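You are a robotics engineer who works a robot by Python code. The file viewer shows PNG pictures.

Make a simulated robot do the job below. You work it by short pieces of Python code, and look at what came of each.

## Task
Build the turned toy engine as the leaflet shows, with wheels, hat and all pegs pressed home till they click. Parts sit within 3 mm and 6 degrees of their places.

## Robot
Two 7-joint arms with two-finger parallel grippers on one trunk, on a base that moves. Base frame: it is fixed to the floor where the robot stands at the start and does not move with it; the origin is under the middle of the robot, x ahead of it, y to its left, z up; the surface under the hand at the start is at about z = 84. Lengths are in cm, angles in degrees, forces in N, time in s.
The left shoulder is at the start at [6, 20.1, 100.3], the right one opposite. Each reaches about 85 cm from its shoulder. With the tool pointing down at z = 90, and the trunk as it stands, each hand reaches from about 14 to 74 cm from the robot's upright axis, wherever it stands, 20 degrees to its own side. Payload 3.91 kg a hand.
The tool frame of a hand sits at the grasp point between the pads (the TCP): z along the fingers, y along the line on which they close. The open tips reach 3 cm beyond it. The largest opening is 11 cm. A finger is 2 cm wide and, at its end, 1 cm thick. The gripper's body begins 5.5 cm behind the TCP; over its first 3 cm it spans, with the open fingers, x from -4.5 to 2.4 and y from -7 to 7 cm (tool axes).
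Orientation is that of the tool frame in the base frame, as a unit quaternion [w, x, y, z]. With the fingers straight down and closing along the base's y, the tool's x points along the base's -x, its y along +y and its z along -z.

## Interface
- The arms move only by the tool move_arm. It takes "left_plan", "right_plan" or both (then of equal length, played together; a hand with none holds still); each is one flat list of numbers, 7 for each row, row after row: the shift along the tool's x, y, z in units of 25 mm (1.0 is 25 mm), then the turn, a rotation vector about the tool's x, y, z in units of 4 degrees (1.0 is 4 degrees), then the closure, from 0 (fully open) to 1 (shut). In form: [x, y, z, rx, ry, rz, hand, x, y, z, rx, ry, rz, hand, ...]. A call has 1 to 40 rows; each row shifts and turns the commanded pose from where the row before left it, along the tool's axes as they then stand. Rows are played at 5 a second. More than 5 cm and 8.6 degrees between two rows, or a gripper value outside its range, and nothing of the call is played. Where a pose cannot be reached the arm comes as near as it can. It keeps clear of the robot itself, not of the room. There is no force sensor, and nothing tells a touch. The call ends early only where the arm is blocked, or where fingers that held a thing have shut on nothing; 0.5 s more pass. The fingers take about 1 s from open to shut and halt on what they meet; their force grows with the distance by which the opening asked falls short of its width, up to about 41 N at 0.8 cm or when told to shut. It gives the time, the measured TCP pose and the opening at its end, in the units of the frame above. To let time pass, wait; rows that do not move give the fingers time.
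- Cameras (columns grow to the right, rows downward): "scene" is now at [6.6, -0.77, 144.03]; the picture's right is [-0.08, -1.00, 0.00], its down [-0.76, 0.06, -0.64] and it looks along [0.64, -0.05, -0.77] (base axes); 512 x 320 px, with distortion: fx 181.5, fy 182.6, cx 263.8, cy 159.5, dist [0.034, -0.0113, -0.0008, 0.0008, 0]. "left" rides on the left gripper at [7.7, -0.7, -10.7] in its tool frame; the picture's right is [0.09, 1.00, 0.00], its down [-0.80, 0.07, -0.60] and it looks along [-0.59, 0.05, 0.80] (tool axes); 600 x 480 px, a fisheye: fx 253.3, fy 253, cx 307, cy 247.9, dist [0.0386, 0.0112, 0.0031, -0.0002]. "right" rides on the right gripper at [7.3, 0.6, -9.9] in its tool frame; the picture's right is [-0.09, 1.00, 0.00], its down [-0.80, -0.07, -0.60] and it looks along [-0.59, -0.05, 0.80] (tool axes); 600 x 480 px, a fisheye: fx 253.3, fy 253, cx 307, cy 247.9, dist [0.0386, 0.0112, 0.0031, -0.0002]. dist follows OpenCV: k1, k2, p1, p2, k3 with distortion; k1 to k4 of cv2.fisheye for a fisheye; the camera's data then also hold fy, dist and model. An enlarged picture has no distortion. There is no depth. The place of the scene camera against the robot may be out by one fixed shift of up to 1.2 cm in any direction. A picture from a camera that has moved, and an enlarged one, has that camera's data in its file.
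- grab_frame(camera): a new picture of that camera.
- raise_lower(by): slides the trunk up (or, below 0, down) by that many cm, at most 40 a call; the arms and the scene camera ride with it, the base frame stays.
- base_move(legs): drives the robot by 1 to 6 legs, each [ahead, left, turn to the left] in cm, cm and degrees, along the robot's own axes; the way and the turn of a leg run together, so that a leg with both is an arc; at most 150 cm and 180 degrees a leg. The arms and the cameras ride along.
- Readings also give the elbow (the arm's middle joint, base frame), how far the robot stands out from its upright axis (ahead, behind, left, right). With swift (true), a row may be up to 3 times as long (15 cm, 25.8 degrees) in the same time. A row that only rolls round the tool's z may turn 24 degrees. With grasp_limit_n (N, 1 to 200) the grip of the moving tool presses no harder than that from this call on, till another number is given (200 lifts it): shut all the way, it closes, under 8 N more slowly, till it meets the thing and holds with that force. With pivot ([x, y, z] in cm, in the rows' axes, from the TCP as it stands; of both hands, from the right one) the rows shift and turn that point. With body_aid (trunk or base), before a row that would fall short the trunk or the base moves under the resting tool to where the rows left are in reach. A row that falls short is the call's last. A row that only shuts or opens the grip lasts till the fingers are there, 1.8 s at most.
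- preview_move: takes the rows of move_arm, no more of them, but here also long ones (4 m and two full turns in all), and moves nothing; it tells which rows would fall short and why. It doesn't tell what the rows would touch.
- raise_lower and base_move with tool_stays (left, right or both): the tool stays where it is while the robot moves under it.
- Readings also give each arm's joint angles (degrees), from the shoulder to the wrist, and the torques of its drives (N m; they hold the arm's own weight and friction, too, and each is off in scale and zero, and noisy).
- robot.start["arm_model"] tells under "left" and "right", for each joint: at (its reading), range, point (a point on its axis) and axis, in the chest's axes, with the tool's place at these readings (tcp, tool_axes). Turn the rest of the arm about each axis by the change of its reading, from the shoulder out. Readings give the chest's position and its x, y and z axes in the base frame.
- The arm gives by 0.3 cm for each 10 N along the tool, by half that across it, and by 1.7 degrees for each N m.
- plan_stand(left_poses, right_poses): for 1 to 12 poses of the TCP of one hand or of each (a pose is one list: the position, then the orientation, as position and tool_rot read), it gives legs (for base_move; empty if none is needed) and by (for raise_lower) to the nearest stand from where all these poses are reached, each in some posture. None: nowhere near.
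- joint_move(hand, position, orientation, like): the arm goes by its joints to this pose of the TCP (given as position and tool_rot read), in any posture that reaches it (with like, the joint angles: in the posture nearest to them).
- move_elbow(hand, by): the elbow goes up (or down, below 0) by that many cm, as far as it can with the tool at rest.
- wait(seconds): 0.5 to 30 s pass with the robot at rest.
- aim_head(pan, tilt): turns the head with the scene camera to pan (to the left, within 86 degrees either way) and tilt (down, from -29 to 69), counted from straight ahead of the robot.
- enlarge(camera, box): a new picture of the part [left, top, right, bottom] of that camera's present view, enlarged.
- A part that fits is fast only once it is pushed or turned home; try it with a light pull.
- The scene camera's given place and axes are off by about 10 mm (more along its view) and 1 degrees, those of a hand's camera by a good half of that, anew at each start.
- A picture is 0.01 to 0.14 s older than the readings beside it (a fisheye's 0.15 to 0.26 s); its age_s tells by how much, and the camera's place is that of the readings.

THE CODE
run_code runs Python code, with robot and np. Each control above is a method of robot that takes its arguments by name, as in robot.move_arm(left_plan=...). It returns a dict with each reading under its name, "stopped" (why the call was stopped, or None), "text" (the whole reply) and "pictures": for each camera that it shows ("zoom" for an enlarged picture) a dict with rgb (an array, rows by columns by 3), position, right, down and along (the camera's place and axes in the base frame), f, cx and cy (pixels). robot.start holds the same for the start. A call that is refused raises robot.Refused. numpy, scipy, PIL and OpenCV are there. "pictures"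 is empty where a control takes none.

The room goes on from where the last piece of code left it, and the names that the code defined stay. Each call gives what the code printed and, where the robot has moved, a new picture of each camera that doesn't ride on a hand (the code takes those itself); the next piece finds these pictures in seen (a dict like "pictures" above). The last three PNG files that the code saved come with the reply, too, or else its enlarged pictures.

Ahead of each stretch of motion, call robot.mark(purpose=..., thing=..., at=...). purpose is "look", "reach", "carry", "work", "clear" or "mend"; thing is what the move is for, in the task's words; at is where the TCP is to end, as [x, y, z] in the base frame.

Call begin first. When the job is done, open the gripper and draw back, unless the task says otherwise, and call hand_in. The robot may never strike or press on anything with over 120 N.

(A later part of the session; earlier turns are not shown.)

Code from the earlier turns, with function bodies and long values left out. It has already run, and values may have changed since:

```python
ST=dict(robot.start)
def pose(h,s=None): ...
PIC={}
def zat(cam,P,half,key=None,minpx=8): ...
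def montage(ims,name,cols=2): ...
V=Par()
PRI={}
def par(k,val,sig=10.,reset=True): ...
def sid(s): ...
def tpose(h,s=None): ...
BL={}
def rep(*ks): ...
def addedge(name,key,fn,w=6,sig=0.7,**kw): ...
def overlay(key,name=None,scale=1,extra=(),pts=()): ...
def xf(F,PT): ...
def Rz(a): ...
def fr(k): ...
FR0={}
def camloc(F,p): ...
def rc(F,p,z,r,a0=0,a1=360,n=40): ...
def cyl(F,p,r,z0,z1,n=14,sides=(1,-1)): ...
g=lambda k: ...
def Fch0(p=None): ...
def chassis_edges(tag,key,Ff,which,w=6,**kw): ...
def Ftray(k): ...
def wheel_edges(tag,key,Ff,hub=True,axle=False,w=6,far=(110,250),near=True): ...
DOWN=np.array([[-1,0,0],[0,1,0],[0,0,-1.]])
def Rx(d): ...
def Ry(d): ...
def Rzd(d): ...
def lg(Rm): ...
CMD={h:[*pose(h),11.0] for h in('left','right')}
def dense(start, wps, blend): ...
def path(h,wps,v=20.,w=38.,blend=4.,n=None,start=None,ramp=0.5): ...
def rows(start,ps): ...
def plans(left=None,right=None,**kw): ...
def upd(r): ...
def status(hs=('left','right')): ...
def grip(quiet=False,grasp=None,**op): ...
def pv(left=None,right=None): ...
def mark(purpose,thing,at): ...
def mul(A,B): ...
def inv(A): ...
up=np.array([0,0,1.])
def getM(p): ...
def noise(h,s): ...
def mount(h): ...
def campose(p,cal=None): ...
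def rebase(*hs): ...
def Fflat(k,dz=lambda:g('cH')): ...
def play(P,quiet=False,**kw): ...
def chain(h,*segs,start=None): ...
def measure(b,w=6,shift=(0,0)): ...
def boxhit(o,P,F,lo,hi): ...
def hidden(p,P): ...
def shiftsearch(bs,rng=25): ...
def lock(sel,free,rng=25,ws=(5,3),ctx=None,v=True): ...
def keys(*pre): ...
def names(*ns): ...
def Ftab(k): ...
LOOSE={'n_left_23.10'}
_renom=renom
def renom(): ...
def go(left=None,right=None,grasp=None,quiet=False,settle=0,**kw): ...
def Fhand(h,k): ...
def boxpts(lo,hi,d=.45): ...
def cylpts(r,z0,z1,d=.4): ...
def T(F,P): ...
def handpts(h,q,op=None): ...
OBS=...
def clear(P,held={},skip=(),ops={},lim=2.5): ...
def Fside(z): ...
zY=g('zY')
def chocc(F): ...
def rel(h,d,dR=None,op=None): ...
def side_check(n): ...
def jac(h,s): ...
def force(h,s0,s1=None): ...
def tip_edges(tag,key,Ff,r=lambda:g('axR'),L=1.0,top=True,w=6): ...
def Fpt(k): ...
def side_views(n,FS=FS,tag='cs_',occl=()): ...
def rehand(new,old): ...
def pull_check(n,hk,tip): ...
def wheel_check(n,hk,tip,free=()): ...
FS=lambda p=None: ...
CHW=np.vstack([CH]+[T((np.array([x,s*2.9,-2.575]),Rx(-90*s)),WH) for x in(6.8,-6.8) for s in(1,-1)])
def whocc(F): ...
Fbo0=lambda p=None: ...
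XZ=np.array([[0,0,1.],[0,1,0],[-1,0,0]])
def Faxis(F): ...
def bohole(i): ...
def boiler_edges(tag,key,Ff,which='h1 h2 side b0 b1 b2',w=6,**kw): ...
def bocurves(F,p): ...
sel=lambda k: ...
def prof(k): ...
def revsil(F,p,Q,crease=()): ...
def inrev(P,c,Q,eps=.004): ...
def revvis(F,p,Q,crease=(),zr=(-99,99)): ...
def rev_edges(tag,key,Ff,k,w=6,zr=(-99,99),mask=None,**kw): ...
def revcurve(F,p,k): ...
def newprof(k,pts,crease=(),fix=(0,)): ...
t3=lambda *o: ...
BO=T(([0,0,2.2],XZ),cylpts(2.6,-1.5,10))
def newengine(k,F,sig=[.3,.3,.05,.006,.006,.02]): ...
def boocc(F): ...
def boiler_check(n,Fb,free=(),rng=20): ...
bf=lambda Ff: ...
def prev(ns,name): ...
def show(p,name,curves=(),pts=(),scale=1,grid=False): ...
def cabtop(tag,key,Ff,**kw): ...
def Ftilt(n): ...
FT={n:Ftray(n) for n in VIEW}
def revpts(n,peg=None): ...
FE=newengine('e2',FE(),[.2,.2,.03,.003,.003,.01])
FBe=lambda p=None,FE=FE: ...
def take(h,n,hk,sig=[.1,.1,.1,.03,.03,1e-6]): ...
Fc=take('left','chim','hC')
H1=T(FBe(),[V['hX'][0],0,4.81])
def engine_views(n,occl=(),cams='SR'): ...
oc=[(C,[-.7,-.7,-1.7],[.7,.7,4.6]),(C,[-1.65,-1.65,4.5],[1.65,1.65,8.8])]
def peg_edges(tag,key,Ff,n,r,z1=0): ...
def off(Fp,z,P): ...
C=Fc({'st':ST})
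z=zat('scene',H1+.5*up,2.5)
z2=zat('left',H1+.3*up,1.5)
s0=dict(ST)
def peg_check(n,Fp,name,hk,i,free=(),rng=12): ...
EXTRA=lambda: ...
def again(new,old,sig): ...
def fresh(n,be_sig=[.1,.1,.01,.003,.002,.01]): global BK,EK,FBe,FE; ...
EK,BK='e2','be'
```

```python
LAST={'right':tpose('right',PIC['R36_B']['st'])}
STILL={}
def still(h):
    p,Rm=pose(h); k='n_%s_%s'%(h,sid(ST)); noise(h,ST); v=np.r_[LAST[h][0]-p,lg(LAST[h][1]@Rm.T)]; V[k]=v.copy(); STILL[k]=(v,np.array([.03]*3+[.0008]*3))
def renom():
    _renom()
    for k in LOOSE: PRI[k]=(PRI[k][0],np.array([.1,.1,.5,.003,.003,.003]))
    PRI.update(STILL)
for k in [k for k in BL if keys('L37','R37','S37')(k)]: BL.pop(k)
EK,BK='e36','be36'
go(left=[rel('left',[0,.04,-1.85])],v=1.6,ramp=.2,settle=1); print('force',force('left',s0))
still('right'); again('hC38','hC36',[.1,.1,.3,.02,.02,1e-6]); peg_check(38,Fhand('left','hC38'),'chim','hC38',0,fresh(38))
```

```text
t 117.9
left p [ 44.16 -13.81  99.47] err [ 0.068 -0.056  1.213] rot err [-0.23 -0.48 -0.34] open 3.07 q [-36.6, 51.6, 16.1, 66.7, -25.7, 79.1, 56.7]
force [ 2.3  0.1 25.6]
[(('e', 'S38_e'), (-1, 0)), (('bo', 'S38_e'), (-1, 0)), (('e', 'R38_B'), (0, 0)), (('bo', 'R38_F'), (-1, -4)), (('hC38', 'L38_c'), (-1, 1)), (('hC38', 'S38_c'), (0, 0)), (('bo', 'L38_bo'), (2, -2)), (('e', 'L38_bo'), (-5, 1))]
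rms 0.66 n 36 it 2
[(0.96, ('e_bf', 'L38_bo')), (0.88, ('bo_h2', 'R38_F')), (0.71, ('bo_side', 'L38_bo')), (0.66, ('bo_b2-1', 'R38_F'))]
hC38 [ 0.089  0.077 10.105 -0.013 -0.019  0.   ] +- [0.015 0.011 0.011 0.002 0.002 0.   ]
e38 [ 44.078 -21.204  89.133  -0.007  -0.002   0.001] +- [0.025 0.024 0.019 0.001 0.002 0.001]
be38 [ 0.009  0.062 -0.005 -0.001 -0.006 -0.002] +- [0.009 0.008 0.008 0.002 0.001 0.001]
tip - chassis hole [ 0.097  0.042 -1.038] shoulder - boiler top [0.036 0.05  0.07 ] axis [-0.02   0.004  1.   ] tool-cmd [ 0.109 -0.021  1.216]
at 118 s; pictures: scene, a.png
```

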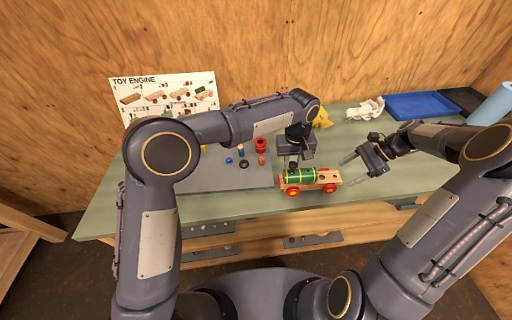

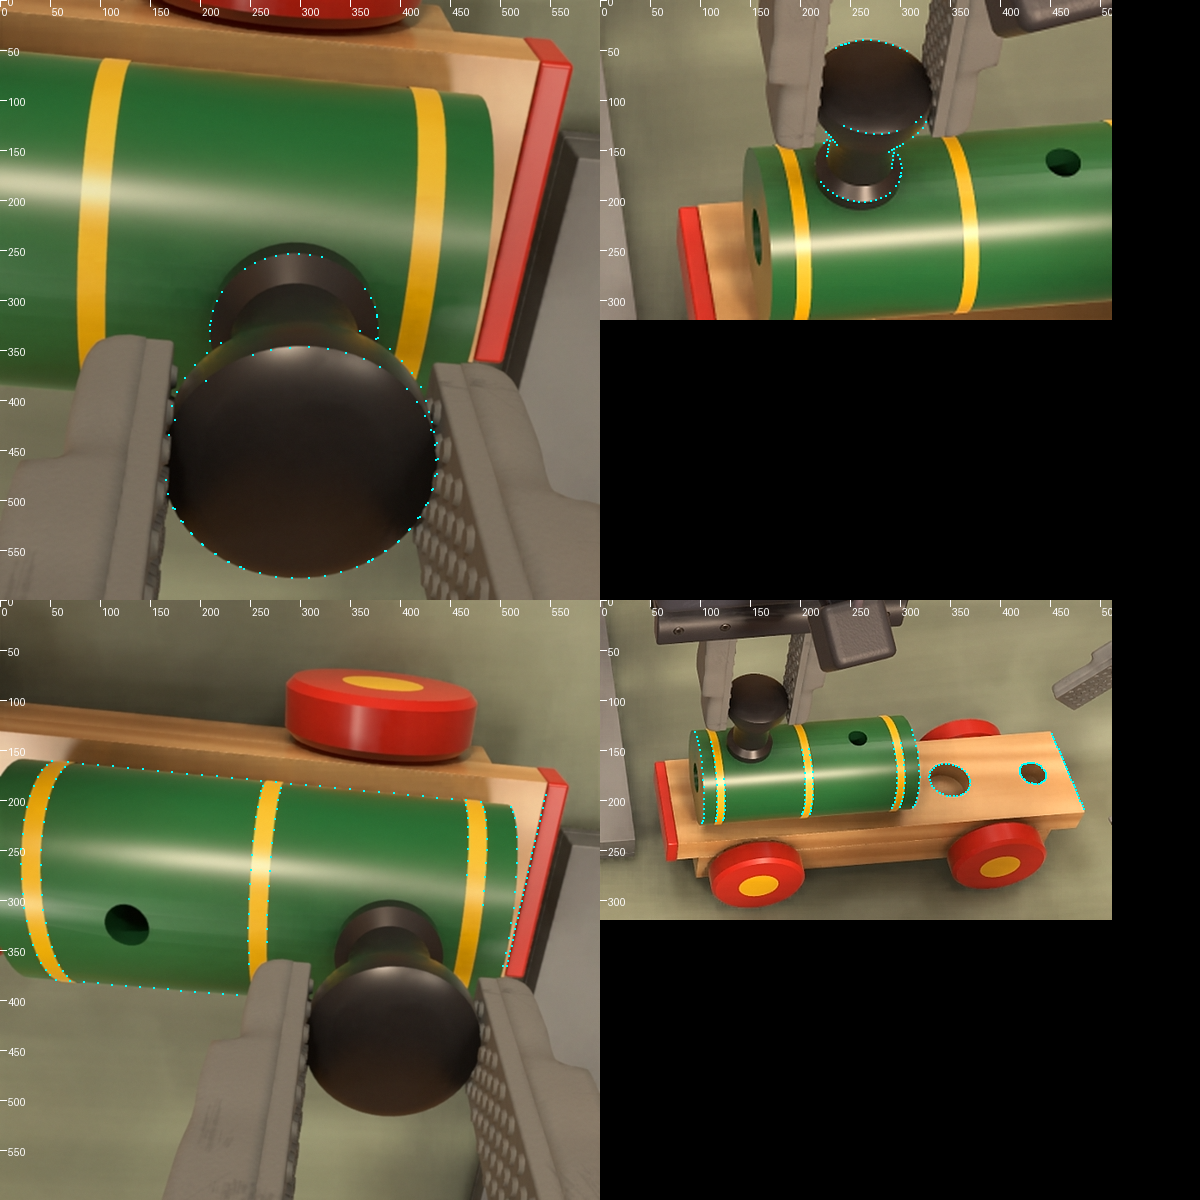

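```python
go(left=[rel('left',[0,0,1.65])],v=2.5,ramp=.2,settle=1); print('force',force('left',s0))
def lifted(n,name,hk_old,i):
    global EK,BK,FE,FBe
    keep=(EK,BK,FE,FBe); F0=FE(); still('right'); ks=fresh(n); PRI[ks[0]]=(PRI[ks[0]][0],np.array([.3,.3,.4,.04,.02,.02]))
    hk=f'h{name}{n}'; again(hk,hk_old,[.1,.1,.1,.03,.03,1e-6]); peg_check(n,Fhand('left',hk),name,hk,i,ks,rng=22)
    print('axles rose',[(T(FE(),[x,0,0])-T(F0,[x,0,0])).round(2) for x in(6.8,-6.8)])
    EK,BK,FE,FBe=keep
lifted(39,'chim','hC38',0)
montage([show(PIC[k],None) for k in('S38_e','S39_e','L38_bo','L39_bo')],'b.png')
```

```text
t 119.2
left p [ 44.2  -13.63  99.69] err [ 0.108  0.124 -0.217] rot err [ 0.68  0.09 -0.35] open 3.07 q [-37.1, 51.7, 15.9, 65.7, -25.5, 80.7, 56.5]
force [ 0.1  1.6 -4. ]
[(('e', 'S39_e'), (-4, 0)), (('bo', 'S39_e'), (-2, -5)), (('e', 'R39_B'), (-8, -7)), (('bo', 'R39_F'), (-9, -14)), (('hchim39', 'L39_c'), (0, 0)), (('hchim39', 'S39_c'), (4, -1)), (('bo', 'L39_bo'), (11, 1)), (('e', 'L39_bo'), (7, 20))]
rms 0.65 n 36 it 1
[(0.78, ('bo_side', 'L39_bo')), (0.77, ('bo_h2', 'R39_F')), (0.74, ('e_bf', 'L39_bo')), (0.7, ('bo_b2-1', 'R39_F'))]
hchim39 [ 0.083  0.092 10.108 -0.016 -0.02   0.   ] +- [0.015 0.01  0.011 0.001 0.002 0.   ]
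e39 [ 43.967 -21.023  89.246   0.005   0.002   0.002] +- [0.025 0.024 0.025 0.002 0.003 0.001]
be39 [ 0.002  0.059  0.001 -0.001 -0.006 -0.003] +- [0.009 0.008 0.008 0.003 0.001 0.001]
tip - chassis hole [ 0.091  0.056 -1.025] shoulder - boiler top [0.054 0.039 0.075] axis [-0.012 -0.012  1.   ] tool-cmd [ 0.082  0.004 -0.212]
axles rose [array([-0.12,  0.18,  0.2 ]), array([-0.1 ,  0.18,  0.03])]
at 119 s; pictures: scene, a.png, b.png
```

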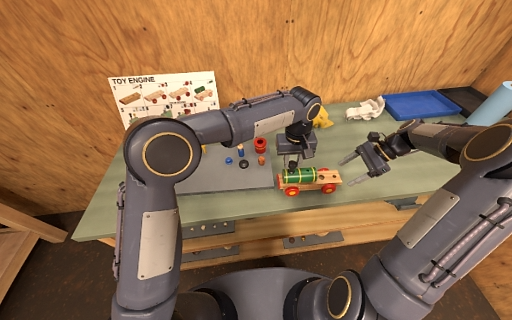

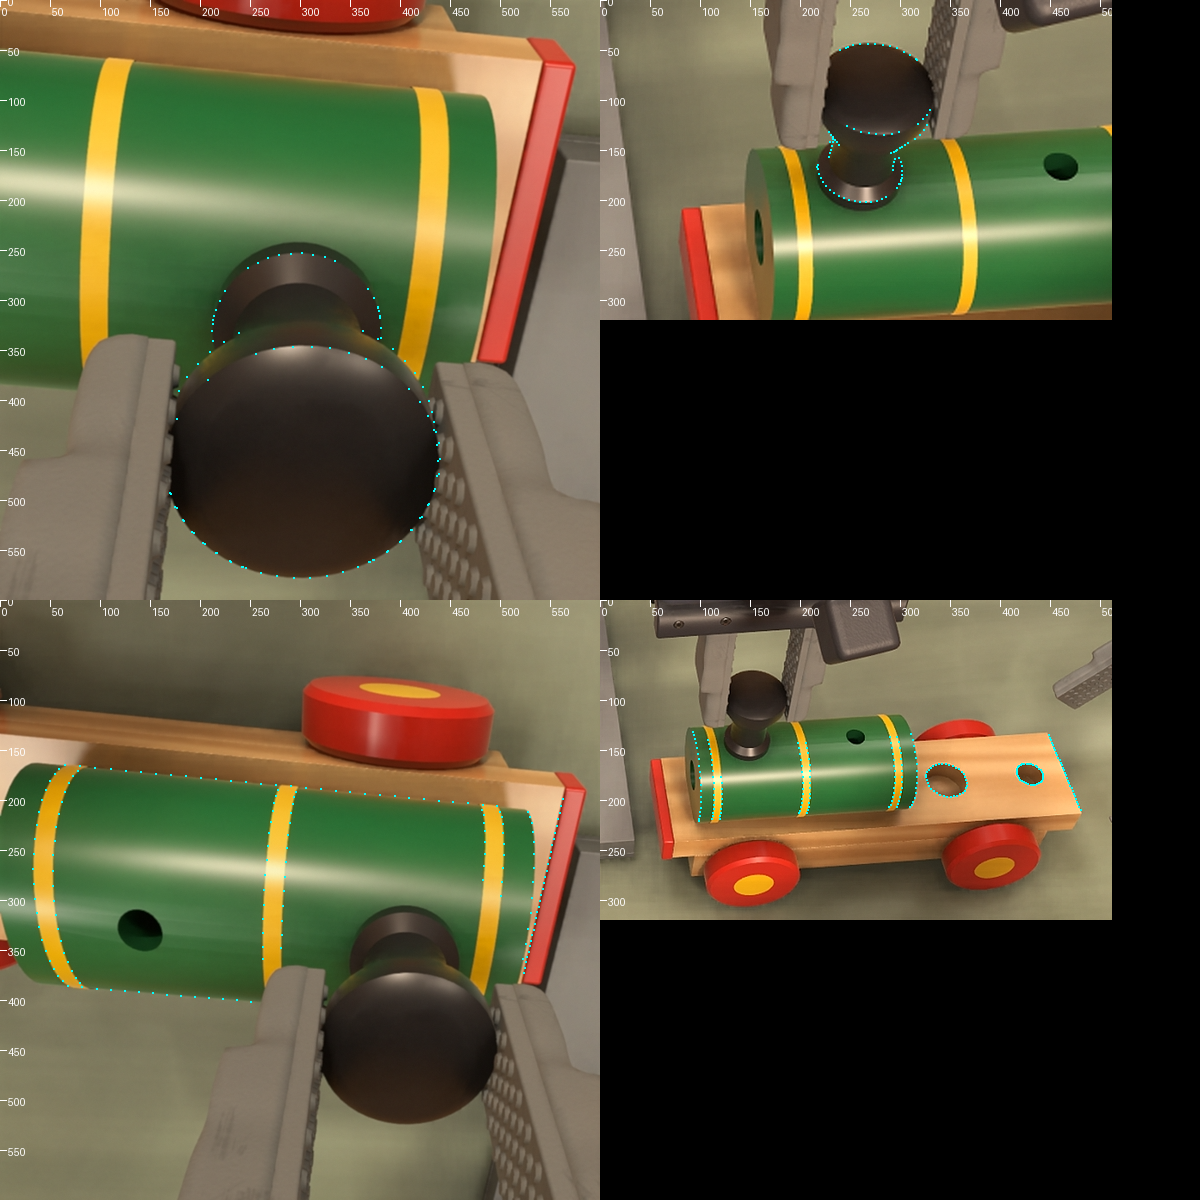

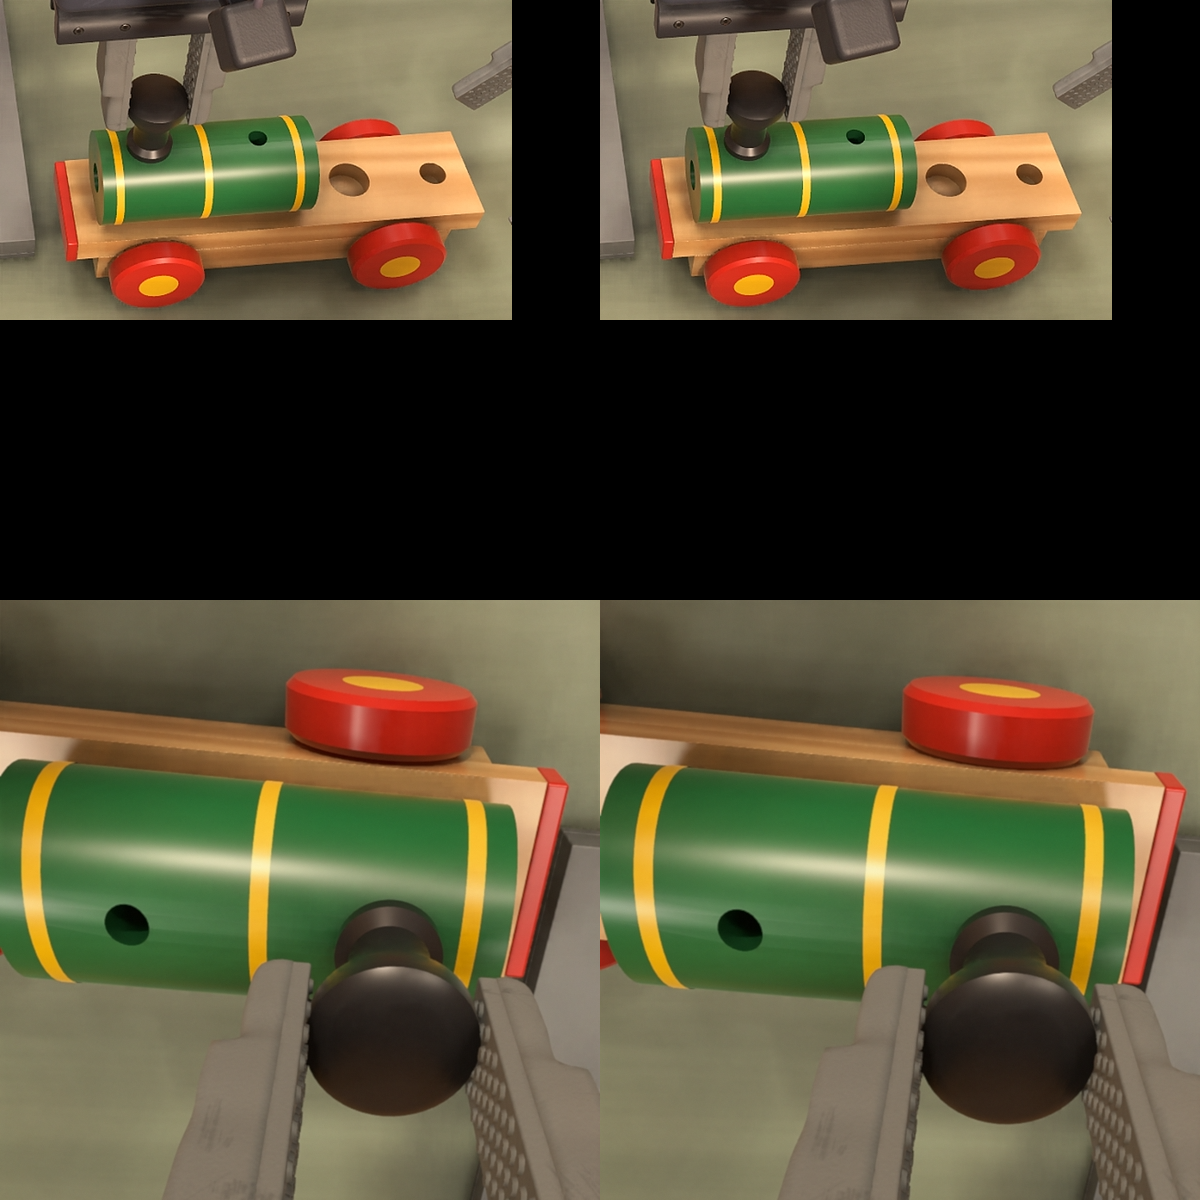

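```python
mark('clear','chimney',CMD['left'][0]+3*up)
go(left=[rel('left',[0,0,-.42])],v=2.5,ramp=.2,quiet=True); grip(left=5.0,quiet=True)
CHIM=revpts('chim')+[V['hX'][0],0,4.86-4.63]; OBS['engine']=T(FE(),np.vstack([CHW,BO,CHIM]))
gd=np.array([*V['dome'],zY+7.95])+[-.04,.06,0]; c=CMD['left']
P=plans(left=[(c[0]+4*up,DOWN,5),(gd+6.5*up,DOWN,4.6),(gd,DOWN,4.6)],v=20,blend=[2,3]); o=clear(P); assert min(v[0] for v in o.values())>.55
mark('reach','dome',gd); play({'left':P['left']+[P['left'][-1]]*2})
n=40; zat('left',[*V['dome'],90],3.4,'L40_dome'); zat('left',[*V['hat'],86.7],2.3,'L40_hat'); zat('scene',[58,2,88],7,f'S{n}_rest')
for m in('dome','hat'): rev_edges(m+'_','L40_'+m,FT[m],m,zr=(.1,99))
for m in('door','barrel','hat'): rev_edges(m+'_',f'S{n}_rest',FT[m],m)
def chimocc(): C=mul(FE(),([V['hX'][0],0,.23],np.eye(3))); return [(C,[-1.65,-1.65,4.5],[1.65,1.65,8.8])]
EXTRA=chimocc
still('right'); ks=fresh(n); engine_views(n,chimocc()); renom(); lock(keys('L40','R40','S40'),names(*ks),rng=18); rep(*ks); print(tpose('left')[0]-[*V['dome'],zY])
print('boiler h2 - chassis h2',T(FBe(),[V['hX'][1],0,0])-T(FE(),[V['hX'][1],0,0]))
montage([overlay(k) for k in('L40_dome','R40_F','S40_e')],'a.png',3)
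```

```text
rows 15 near: {('left', 'engine'): (0.87, 0), ('left', 'dome'): (0.95, 13)}
t 124.2
left p [63.83 20.55 94.03] err [ 0.158 -0.017  0.149] rot err [ 0.23 -0.23 -0.23] open 4.72 q [-0.5, 53.7, 10.1, 48.8, -28.7, 81.4, 11.6]
[(('dome', 'L40_dome'), (4, 13)), (('hat', 'L40_hat'), (-2, 12)), (('door', 'S40_rest'), (0, 0)), (('barrel', 'S40_rest'), (-1, 0)), (('hat', 'S40_rest'), (0, 0)), (('e', 'S40_e'), (-2, 2)), (('bo', 'S40_e'), (-1, 2)), (('e', 'R40_B'), (-8, -1)), (('bo', 'R40_F'), (-9, -1))]
rms 0.6 n 30 it 1
[(0.79, ('bo_h2', 'R40_F')), (0.56, ('bo_b2-1', 'R40_F')), (0.54, ('bo_side', 'R40_F')), (0.52, ('bo_F', 'S40_e'))]
e40 [ 43.929 -21.124  89.14   -0.004  -0.001  -0.001] +- [0.022 0.016 0.02  0.001 0.002 0.001]
be40 [-0.019  0.059  0.    -0.    -0.004 -0.003] +- [0.011 0.008 0.008 0.002 0.001 0.001]
[ 0.042 -0.008  7.984]
boiler h2 - chassis h2 [-0.055 -0.019  0.007]
at 124 s; pictures: scene, a.png
```

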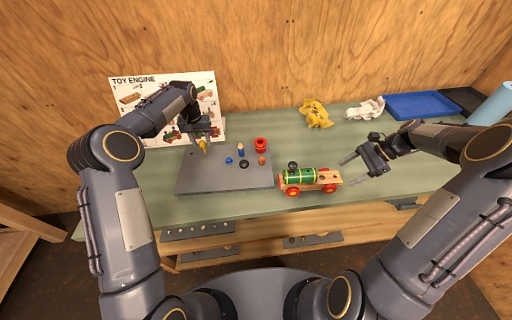

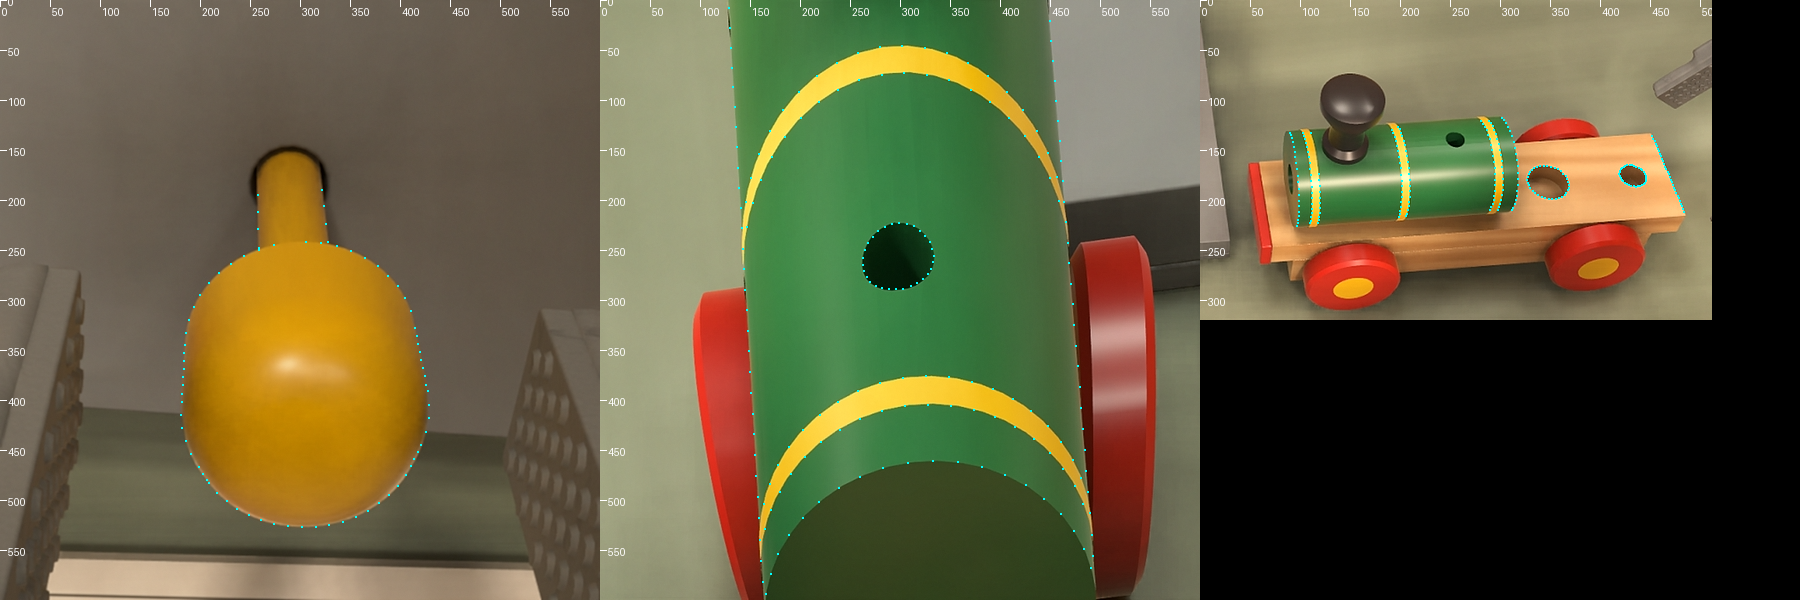

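```python
Fd=take('left','dome','hD'); grip(left=0,quiet=True); print(ST['left_opening']); assert 2.2<ST['left_opening']<2.8
H2=T(FBe(),[V['hX'][1],0,4.81]); hov=H2+[V['hD'][0]-.06,.06,V['hD'][2]+1.5+.7]
W=[(gd+4.5*up,DOWN,0),(gd+[-7,-7,9],DOWN,0),(hov+[4.5,3,1.3],DOWN,0),(hov+1.2*up,DOWN,0),(hov,DOWN,0)]
P=plans(left=W,v=16,blend=[2,4,2.5,2]); o=clear(P,{'left':(fr('hD'),revpts('dome',(.45,1.6)))}); assert min(v[0] for k,v in o.items() if k[1] not in('tray','table'))>.4
pv(left=W)
mark('carry','dome',hov); play({'left':P['left']+[P['left'][-1]]*2})
n=41; still('right'); C=Fd({'st':ST}); oc=[(C,[-.55,-.55,-1.7],[.55,.55,4.6]),(C,[-1.35,-1.35,4.5],[1.35,1.35,7.1])]+chimocc()
engine_views(n,oc); par('pegdome',1.33,.2)
zat('left',T(C,[0,0,2.5]),3.4,'L41_c'); zat('scene',T(C,[0,0,2]),4.2,'S41_c'); zat('left',T(FE(),[4.5,0,4]),6.5,'L41_bo'); PIC['L41_bo']['occl']=oc; zat('right',H2+.3*up,1.6,'R41_c')
for k in('L41_c','S41_c','R41_c'):
    rev_edges('hD_',k,Fd,'dome',zr=(.1,99)); peg_edges('hD_',k,Fd,'dome',lambda:V['rdome'][0])
boiler_edges('bo_','L41_bo',FBe,'side b0 b1 b2')
renom(); lock(keys('L41','R41','S41'),names('hD','pegdome'),rng=12); rep('hD','pegdome')
C=Fd({'st':ST}); print('tip - boiler hole',off(C,-g('pegdome'),H2),'axis',C[1][:,2],'tool-cmd',tpose('left')[0]-CMD['left'][0])
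montage([overlay(k,extra=[xf(FBe(),bohole(1))[0]]) for k in('L41_c','S41_c','L41_bo','R41_c')],'a.png',2)
```

```text
2.38
rows 19 near: {('left_held', 'table'): (0.88, 0), ('left_held', 'tray'): (0.13, 0), ('left_held', 'engine'): (0.66, 18)}
every row is in reach
t 129.5
left p [ 43.95 -19.61 104.35] err [ 0.068 -0.026  0.216] rot err [ 0.11 -0.11 -0.23] open 2.41 q [-44.3, 60.0, 16.7, 45.1, -25.9, 93.3, 57.1]
[(('e', 'S41_e'), (-1, 0)), (('bo', 'S41_e'), (-1, 0)), (('e', 'R41_B'), (-1, 0)), (('bo', 'R41_F'), (-1, -1)), (('hD', 'L41_c'), (-3, -3)), (('hD', 'S41_c'), (4, 0)), (('hD', 'R41_c'), (10, 12)), (('bo', 'L41_bo'), (6, 0))]
rms 0.58 n 25 it 2
[(1.59, ('bo_side', 'L41_bo')), (0.83, ('bo_h2', 'R41_F')), (0.69, ('bo_b2-1', 'L41_bo')), (0.67, ('bo_side', 'R41_F'))]
hD [ 0.049 -0.013  8.069 -0.004 -0.001  0.   ] +- [0.005 0.002 0.012 0.001 0.001 0.   ]
pegdome [1.235] +- [0.016]
tip - boiler hole [ 0.094 -0.069  1.031] axis [ 0.004 -0.     1.   ] tool-cmd [ 0.127 -0.125  0.151]
at 130 s; pictures: scene, a.png
```

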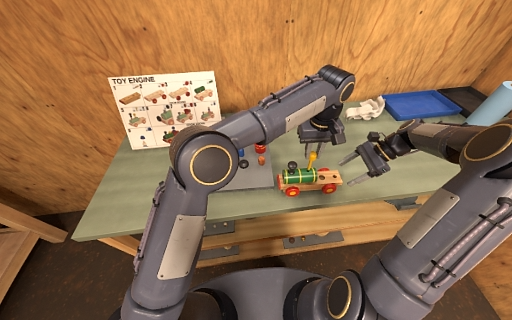

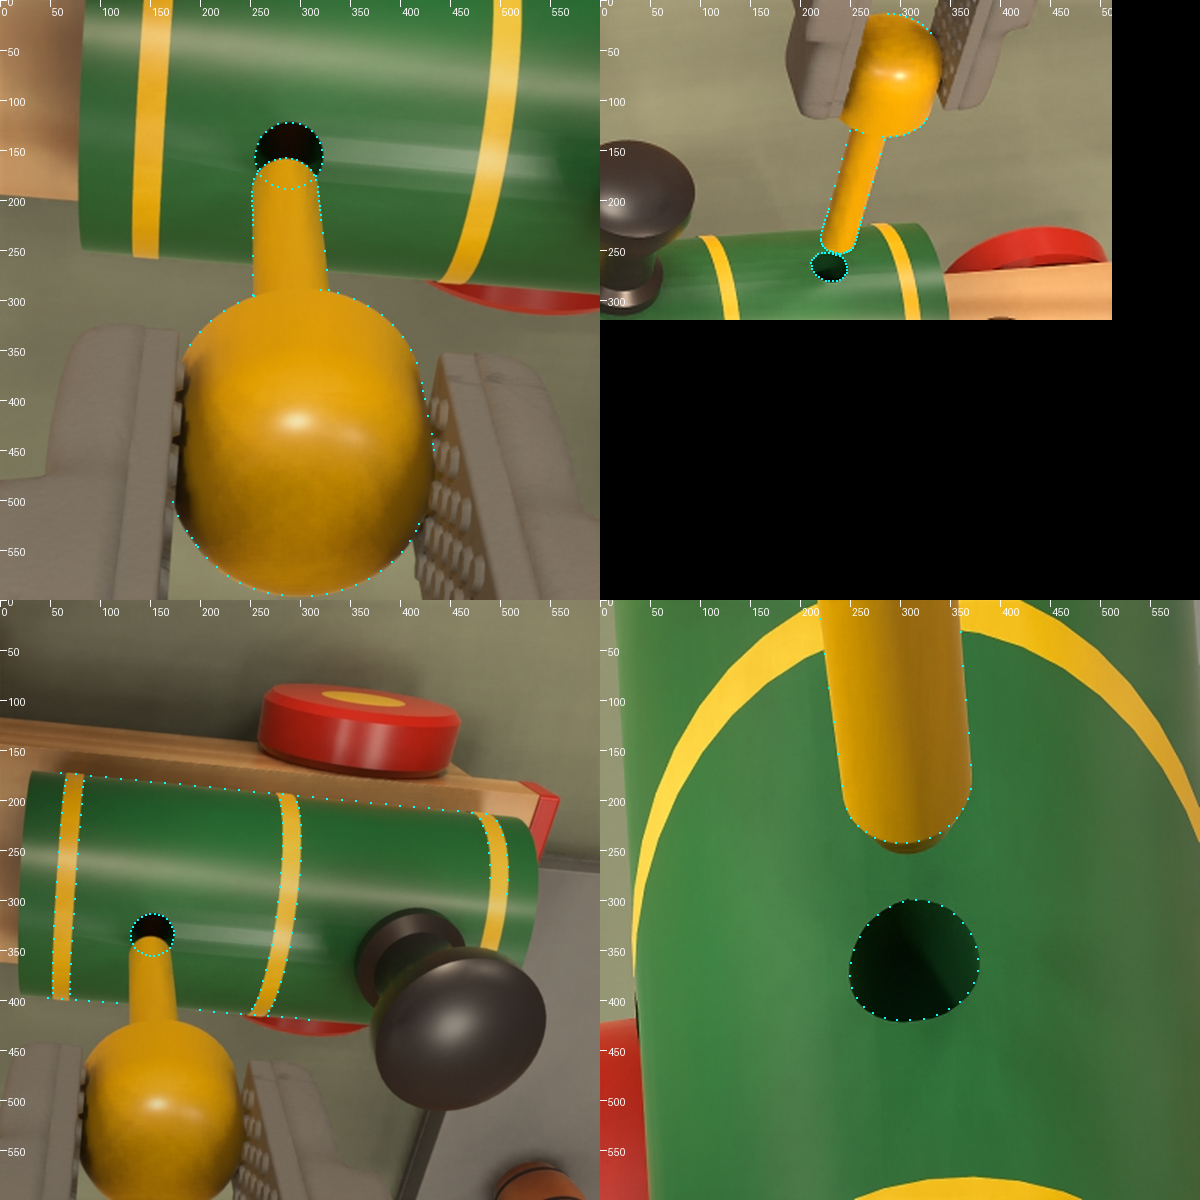

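```python
s0=dict(ST); mark('work','dome',CMD['left'][0]-6.9*up)
go(left=[rel('left',[-.09,.05,-.4]),rel('left',[-.09,.05,-1.5])],v=2,ramp=.2,blend=.2); f=force('left',s0); print('force',f); assert f[2]<4
go(left=[rel('left',[.02,0,-4.6])],v=3,ramp=.3,settle=1); f=force('left',s0); print('force',f)
still('right'); again('hD42','hD',[.1,.1,.2,.02,.02,1e-6]); peg_check(42,Fhand('left','hD42'),'dome','hD42',1,fresh(42))
```

```text
t 130.8
left p [ 43.79 -19.62 102.8 ] err [-0.002 -0.086  0.166] rot err [ 0.11 -0.11 -0.11] open 2.41 q [-43.7, 59.7, 16.5, 48.3, -25.9, 90.5, 57.8]
force [-0.2  0.2  1.3]
t 133.1
left p [ 43.78 -19.55  98.05] err [-0.032 -0.016  0.016] rot err [ 0.23 -0.23 -0.11] open 2.41 q [-42.3, 60.7, 15.7, 55.1, -26.3, 82.9, 59.2]
force [1.1 0.7 0.3]
[(('e', 'S42_e'), (0, 0)), (('bo', 'S42_e'), (-1, 0)), (('e', 'R42_B'), (-1, -2)), (('bo', 'R42_F'), (-3, -5)), (('hD42', 'L42_c'), (-1, -1)), (('hD42', 'S42_c'), (0, -5)), (('bo', 'L42_bo'), (6, -4)), (('e', 'L42_bo'), (6, -12))]
rms 0.57 n 36 it 2
[(2.11, ('bo_side', 'L42_bo')), (0.8, ('e_bf', 'L42_bo')), (0.56, ('bo_side', 'R42_F')), (0.53, ('bo_F', 'S42_e'))]
hD42 [ 0.026 -0.014  8.059 -0.006 -0.007  0.   ] +- [0.05  0.029 0.02  0.005 0.011 0.   ]
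e42 [ 43.899 -21.105  89.135  -0.005  -0.003  -0.   ] +- [0.025 0.024 0.019 0.001 0.003 0.001]
be42 [ 0.036  0.083  0.006 -0.001 -0.007 -0.006] +- [0.01  0.011 0.008 0.003 0.001 0.001]
tip - chassis hole [-0.012  0.05  -0.303] shoulder - boiler top [ 0.049 -0.007  0.744] axis [-0.005 -0.005  1.   ] tool-cmd [ 0.069 -0.048  0.084]
at 133 s; pictures: scene, a.png
```

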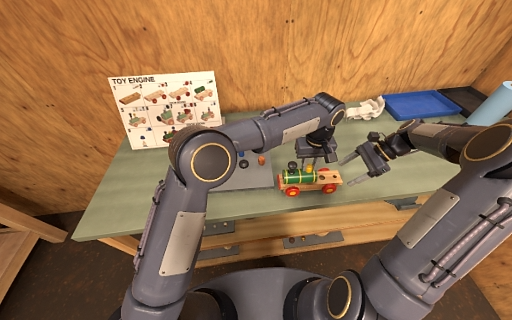

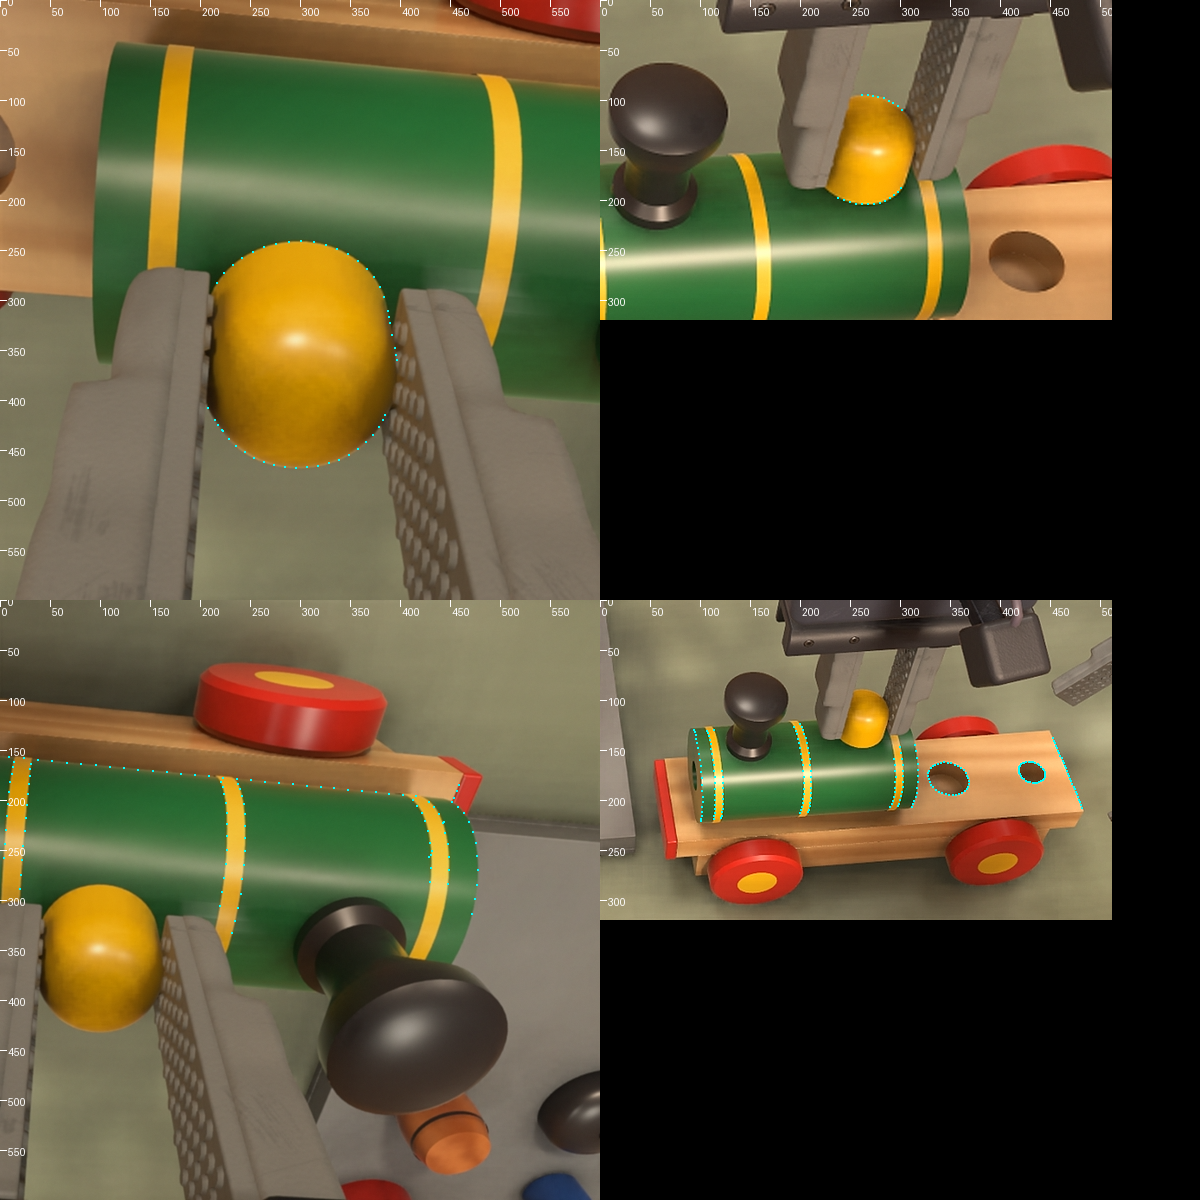

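```python
s0=dict(ST)
go(left=[rel('left',[0,0,-1.85])],v=1.6,ramp=.2,settle=1); print('force',force('left',s0))
still('right'); again('hD43','hD42',[.1,.1,.3,.01,.01,1e-6]); peg_check(43,Fhand('left','hD43'),'dome','hD43',1,fresh(43))
```

```text
t 135.0
left p [ 43.69 -19.69  97.43] err [-0.122 -0.156  1.246] rot err [-0.11 -0.46 -0.23] open 2.4 q [-42.2, 60.9, 15.4, 56.2, -26.3, 81.3, 59.5]
force [-0.6  2.3 23.5]
[(('e', 'S43_e'), (0, 0)), (('bo', 'S43_e'), (1, 0)), (('e', 'R43_B'), (1, 3)), (('bo', 'R43_F'), (3, 4)), (('hD43', 'L43_c'), (1, 0)), (('hD43', 'S43_c'), (-6, -3)), (('bo', 'L43_bo'), (-3, -3)), (('e', 'L43_bo'), (2, -12))]
rms 0.61 n 36 it 3
[(1.91, ('bo_side', 'L43_bo')), (0.66, ('bo_b2-1', 'L43_bo')), (0.65, ('e_bf', 'L43_bo')), (0.59, ('hD43_rev', 'L43_c'))]
hD43 [-0.045 -0.008  8.124 -0.002 -0.009  0.   ] +- [0.049 0.048 0.03  0.008 0.008 0.   ]
e43 [ 43.864 -21.184  89.137  -0.006  -0.004   0.   ] +- [0.025 0.024 0.019 0.001 0.003 0.001]
be43 [ 0.038  0.063  0.015 -0.    -0.008 -0.005] +- [0.01  0.011 0.008 0.003 0.001 0.001]
tip - chassis hole [ 0.039 -0.003 -1.094] shoulder - boiler top [ 0.053 -0.002 -0.058] axis [-0.011  0.004  1.   ] tool-cmd [-0.029 -0.132  1.208]
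at 135 s; pictures: scene, a.png
```

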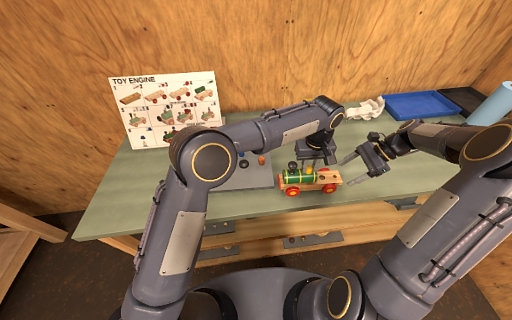

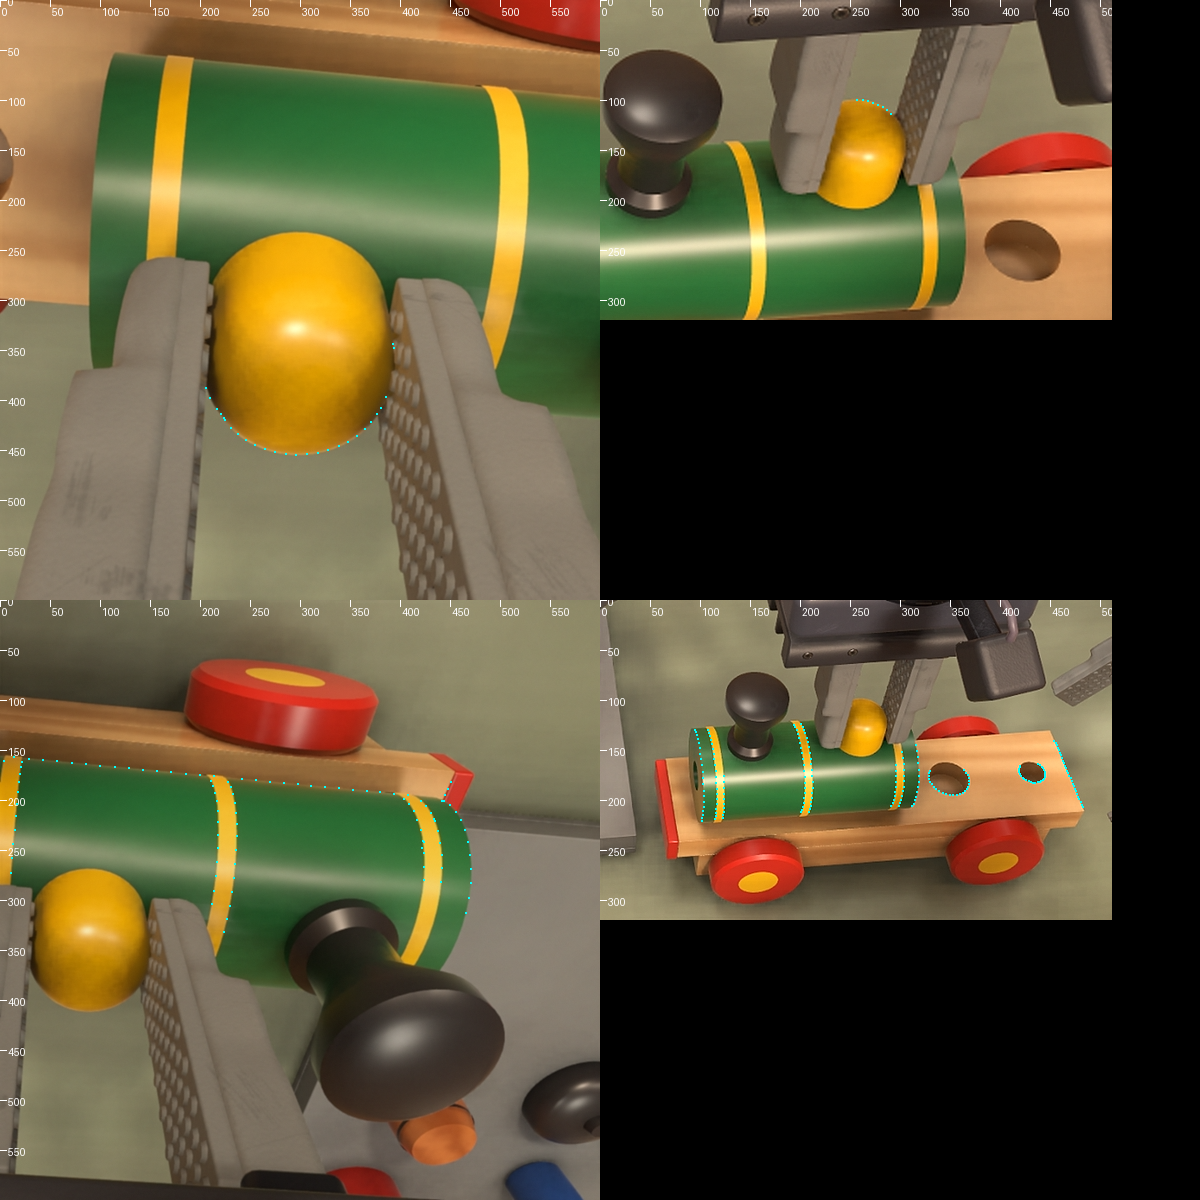

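```python
go(left=[rel('left',[0,0,1.78])],v=2.5,ramp=.2,settle=1); print('force',force('left',s0))
lifted(44,'dome','hD42',1)
```

```text
t 136.4
left p [ 43.89 -19.56  97.89] err [ 0.078 -0.026 -0.074] rot err [ 0.23  0.   -0.34] open 2.41 q [-42.3, 60.7, 15.4, 55.3, -26.0, 82.7, 59.0]
force [-0.4 -0.8 -6.1]
[(('e', 'S44_e'), (0, -5)), (('bo', 'S44_e'), (0, -6)), (('e', 'R44_B'), (-2, -11)), (('bo', 'R44_F'), (3, -4)), (('hdome44', 'L44_c'), (0, 0)), (('hdome44', 'S44_c'), (0, 0)), (('bo', 'L44_bo'), (12, 10)), (('e', 'L44_bo'), (21, -11))]
rms 0.88 n 36 it 5
[(5.2, ('bo_b21', 'R44_F')), (2.1, ('bo_b11', 'R44_F')), (1.63, ('e_h3', 'R44_B')), (1.43, ('e_bf', 'L44_bo'))]
hdome44 [ 0.01  -0.001  8.044 -0.008 -0.009  0.   ] +- [0.054 0.03  0.021 0.006 0.012 0.   ]
e44 [ 43.828 -21.046  89.497  -0.012  -0.012  -0.002] +- [0.025 0.024 0.026 0.002 0.006 0.001]
be44 [-0.061  0.016 -0.005 -0.    -0.015 -0.003] +- [0.012 0.017 0.009 0.003 0.001 0.001]
tip - chassis hole [ 0.029 -0.048 -1.023] shoulder - boiler top [ 0.088 -0.003  0.023] axis [-0.003 -0.005  1.   ] tool-cmd [ 0.063 -0.086 -0.229]
axles rose [array([-0.02,  0.14,  0.32]), array([-0.05,  0.14,  0.4 ])]
at 136 s; pictures: scene, a.png
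```

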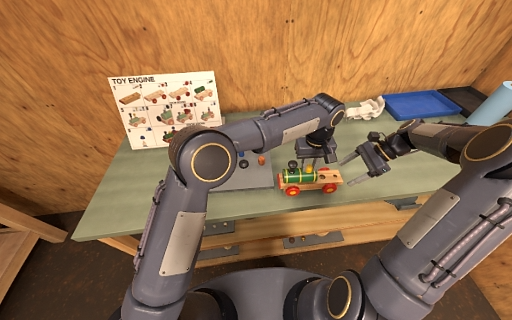

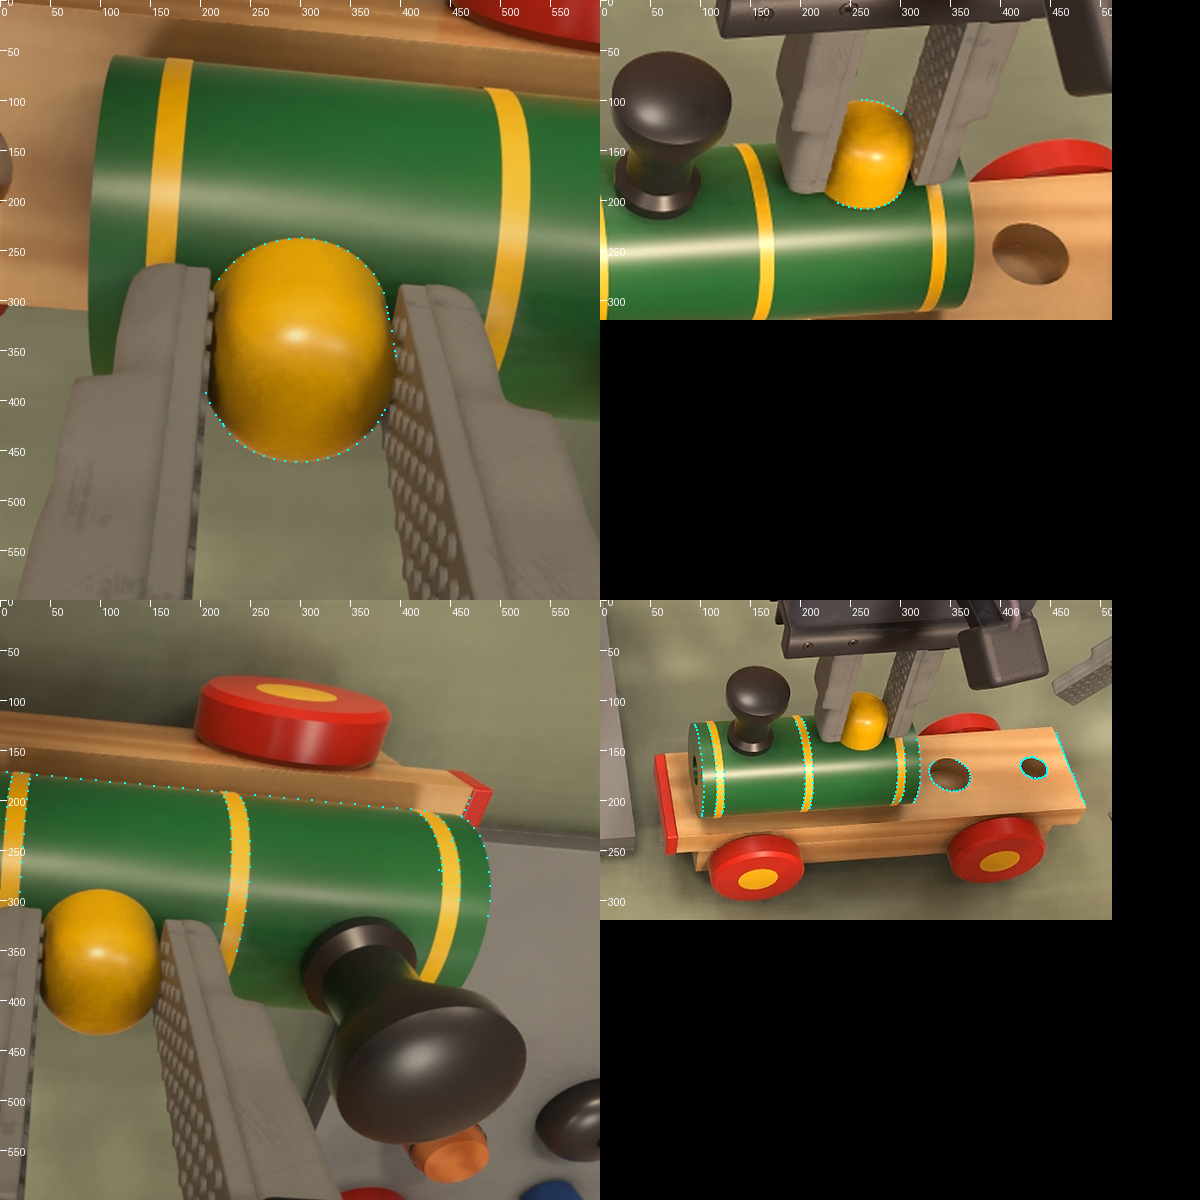

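```python
for k in [k for k in BL if keys('L44','R44','S44')(k)]: BL.pop(k)
mark('clear','dome',CMD['left'][0]+4*up)
go(left=[rel('left',[0,0,-.58])],v=2,ramp=.2,quiet=True); grip(left=4.0,quiet=True)
DOME=revpts('dome')+[V['hX'][1],0,4.84-4.64]; OBS['engine']=T(FE(),np.vstack([CHW,BO,CHIM,DOME]))
Rp=Ry(-10)@DOWN; print(Rp)
tipc=np.array([*V['door'],zY])+[.2,0,.15+np.sin(np.radians(10))]; gD=tipc-3*Rp[:,2]; c=CMD['left']
W=[(c[0]+5.5*up,DOWN,4),(c[0]+[6,7,5.7],DOWN,5),(gD+[0,0,7],Rp,6),(gD+.8*up,Rp,6)]
P=plans(left=W,v=17,blend=[2,4,3]); o=clear(P); assert min(v[0] for v in o.values())>.5
Dins=mul(FBe(),([g('boF'),0,g('boZ')],XZ)); Gm=mul(inv(FT['door']()),(gD,Rp)); Tins=mul(Dins,Gm); print(Tins)
pv(left=W+[(gD+5*up,Rp,4),(Tins[0]+[0,6,2],Tins[1],4),(*Tins,4)])
mark('reach','smokebox door',gD); play({'left':P['left']+[P['left'][-1]]*2})
n=45; zat('left',[*V['door'],86.7],3.2,'L45_door'); zat('left',[*V['barrel'],87.6],2.6,'L45_barrel'); zat('scene',[58,2,88],7,f'S{n}_rest')
for m in('door','barrel'): rev_edges(m+'_','L45_'+m,FT[m],m)
for m in('barrel','cab'): rev_edges(m+'_',f'S{n}_rest',FT[m],m)
def topocc(): F=FE(); return chimocc()+[(F,[.1,-1.4,4.6],[2.9,1.4,7.4])]
still('right'); ks=fresh(n,[.03,.03,.01,.002,.002,.005]); engine_views(n,topocc()); renom(); lock(keys('L45','R45','S45'),names(*ks),rng=14); rep(*ks); print(tpose('left')[0]-gD,np.degrees(lg(tpose('left')[1]@Rp.T)))
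montage([overlay(k) for k in('L45_door','R45_F','S45_e')],'a.png',3)
```

```text
[[-0.985  0.     0.174]
 [ 0.     1.     0.   ]
 [-0.174  0.    -0.985]]
rows 14 near: {('left', 'engine'): (0.52, 0), ('left', 'barrel'): (1.52, 13), ('left', 'door'): (0.93, 13), ('left', 'hat'): (1.26, 13), ('left', 'tray'): (1.05, 13)}
(array([43.841, -7.876, 91.714]), array([[-0.005, -1.   , -0.003],
       [-0.176,  0.004, -0.984],
       [ 0.984, -0.004, -0.176]]))
every row is in reach
t 141.8
left p [54.9   3.53 90.15] err [0.025 0.025 0.141] rot err [ 0.13  0.24 -0.22] open 5.8 q [-17.3, 46.9, 8.8, 81.7, -35.4, 55.8, 42.7]
[(('door', 'L45_door'), (-4, -7)), (('barrel', 'L45_barrel'), (-4, -10)), (('barrel', 'S45_rest'), (0, 0)), (('cab', 'S45_rest'), (0, 0)), (('e', 'S45_e'), (-4, 0)), (('bo', 'S45_e'), (-3, 0)), (('e', 'R45_B'), (-1, -7)), (('bo', 'R45_F'), (-1, -10))]
rms 0.63 n 30 it 2
[(0.66, ('bo_side', 'R45_F')), (0.5, ('door_rev', 'L45_door')), (0.48, ('bo_b2-1', 'R45_F')), (0.42, ('barrel_rev', 'S45_rest'))]
e45 [ 43.845 -21.031  89.138  -0.006  -0.003  -0.   ] +- [0.022 0.016 0.02  0.001 0.003 0.001]
be45 [ 0.022  0.048  0.015 -0.    -0.006 -0.003] +- [0.011 0.01  0.008 0.002 0.001 0.001]
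[0.074 0.076 0.994] [ 0.021  0.19  -0.14 ]
at 142 s; pictures: scene, a.png
```

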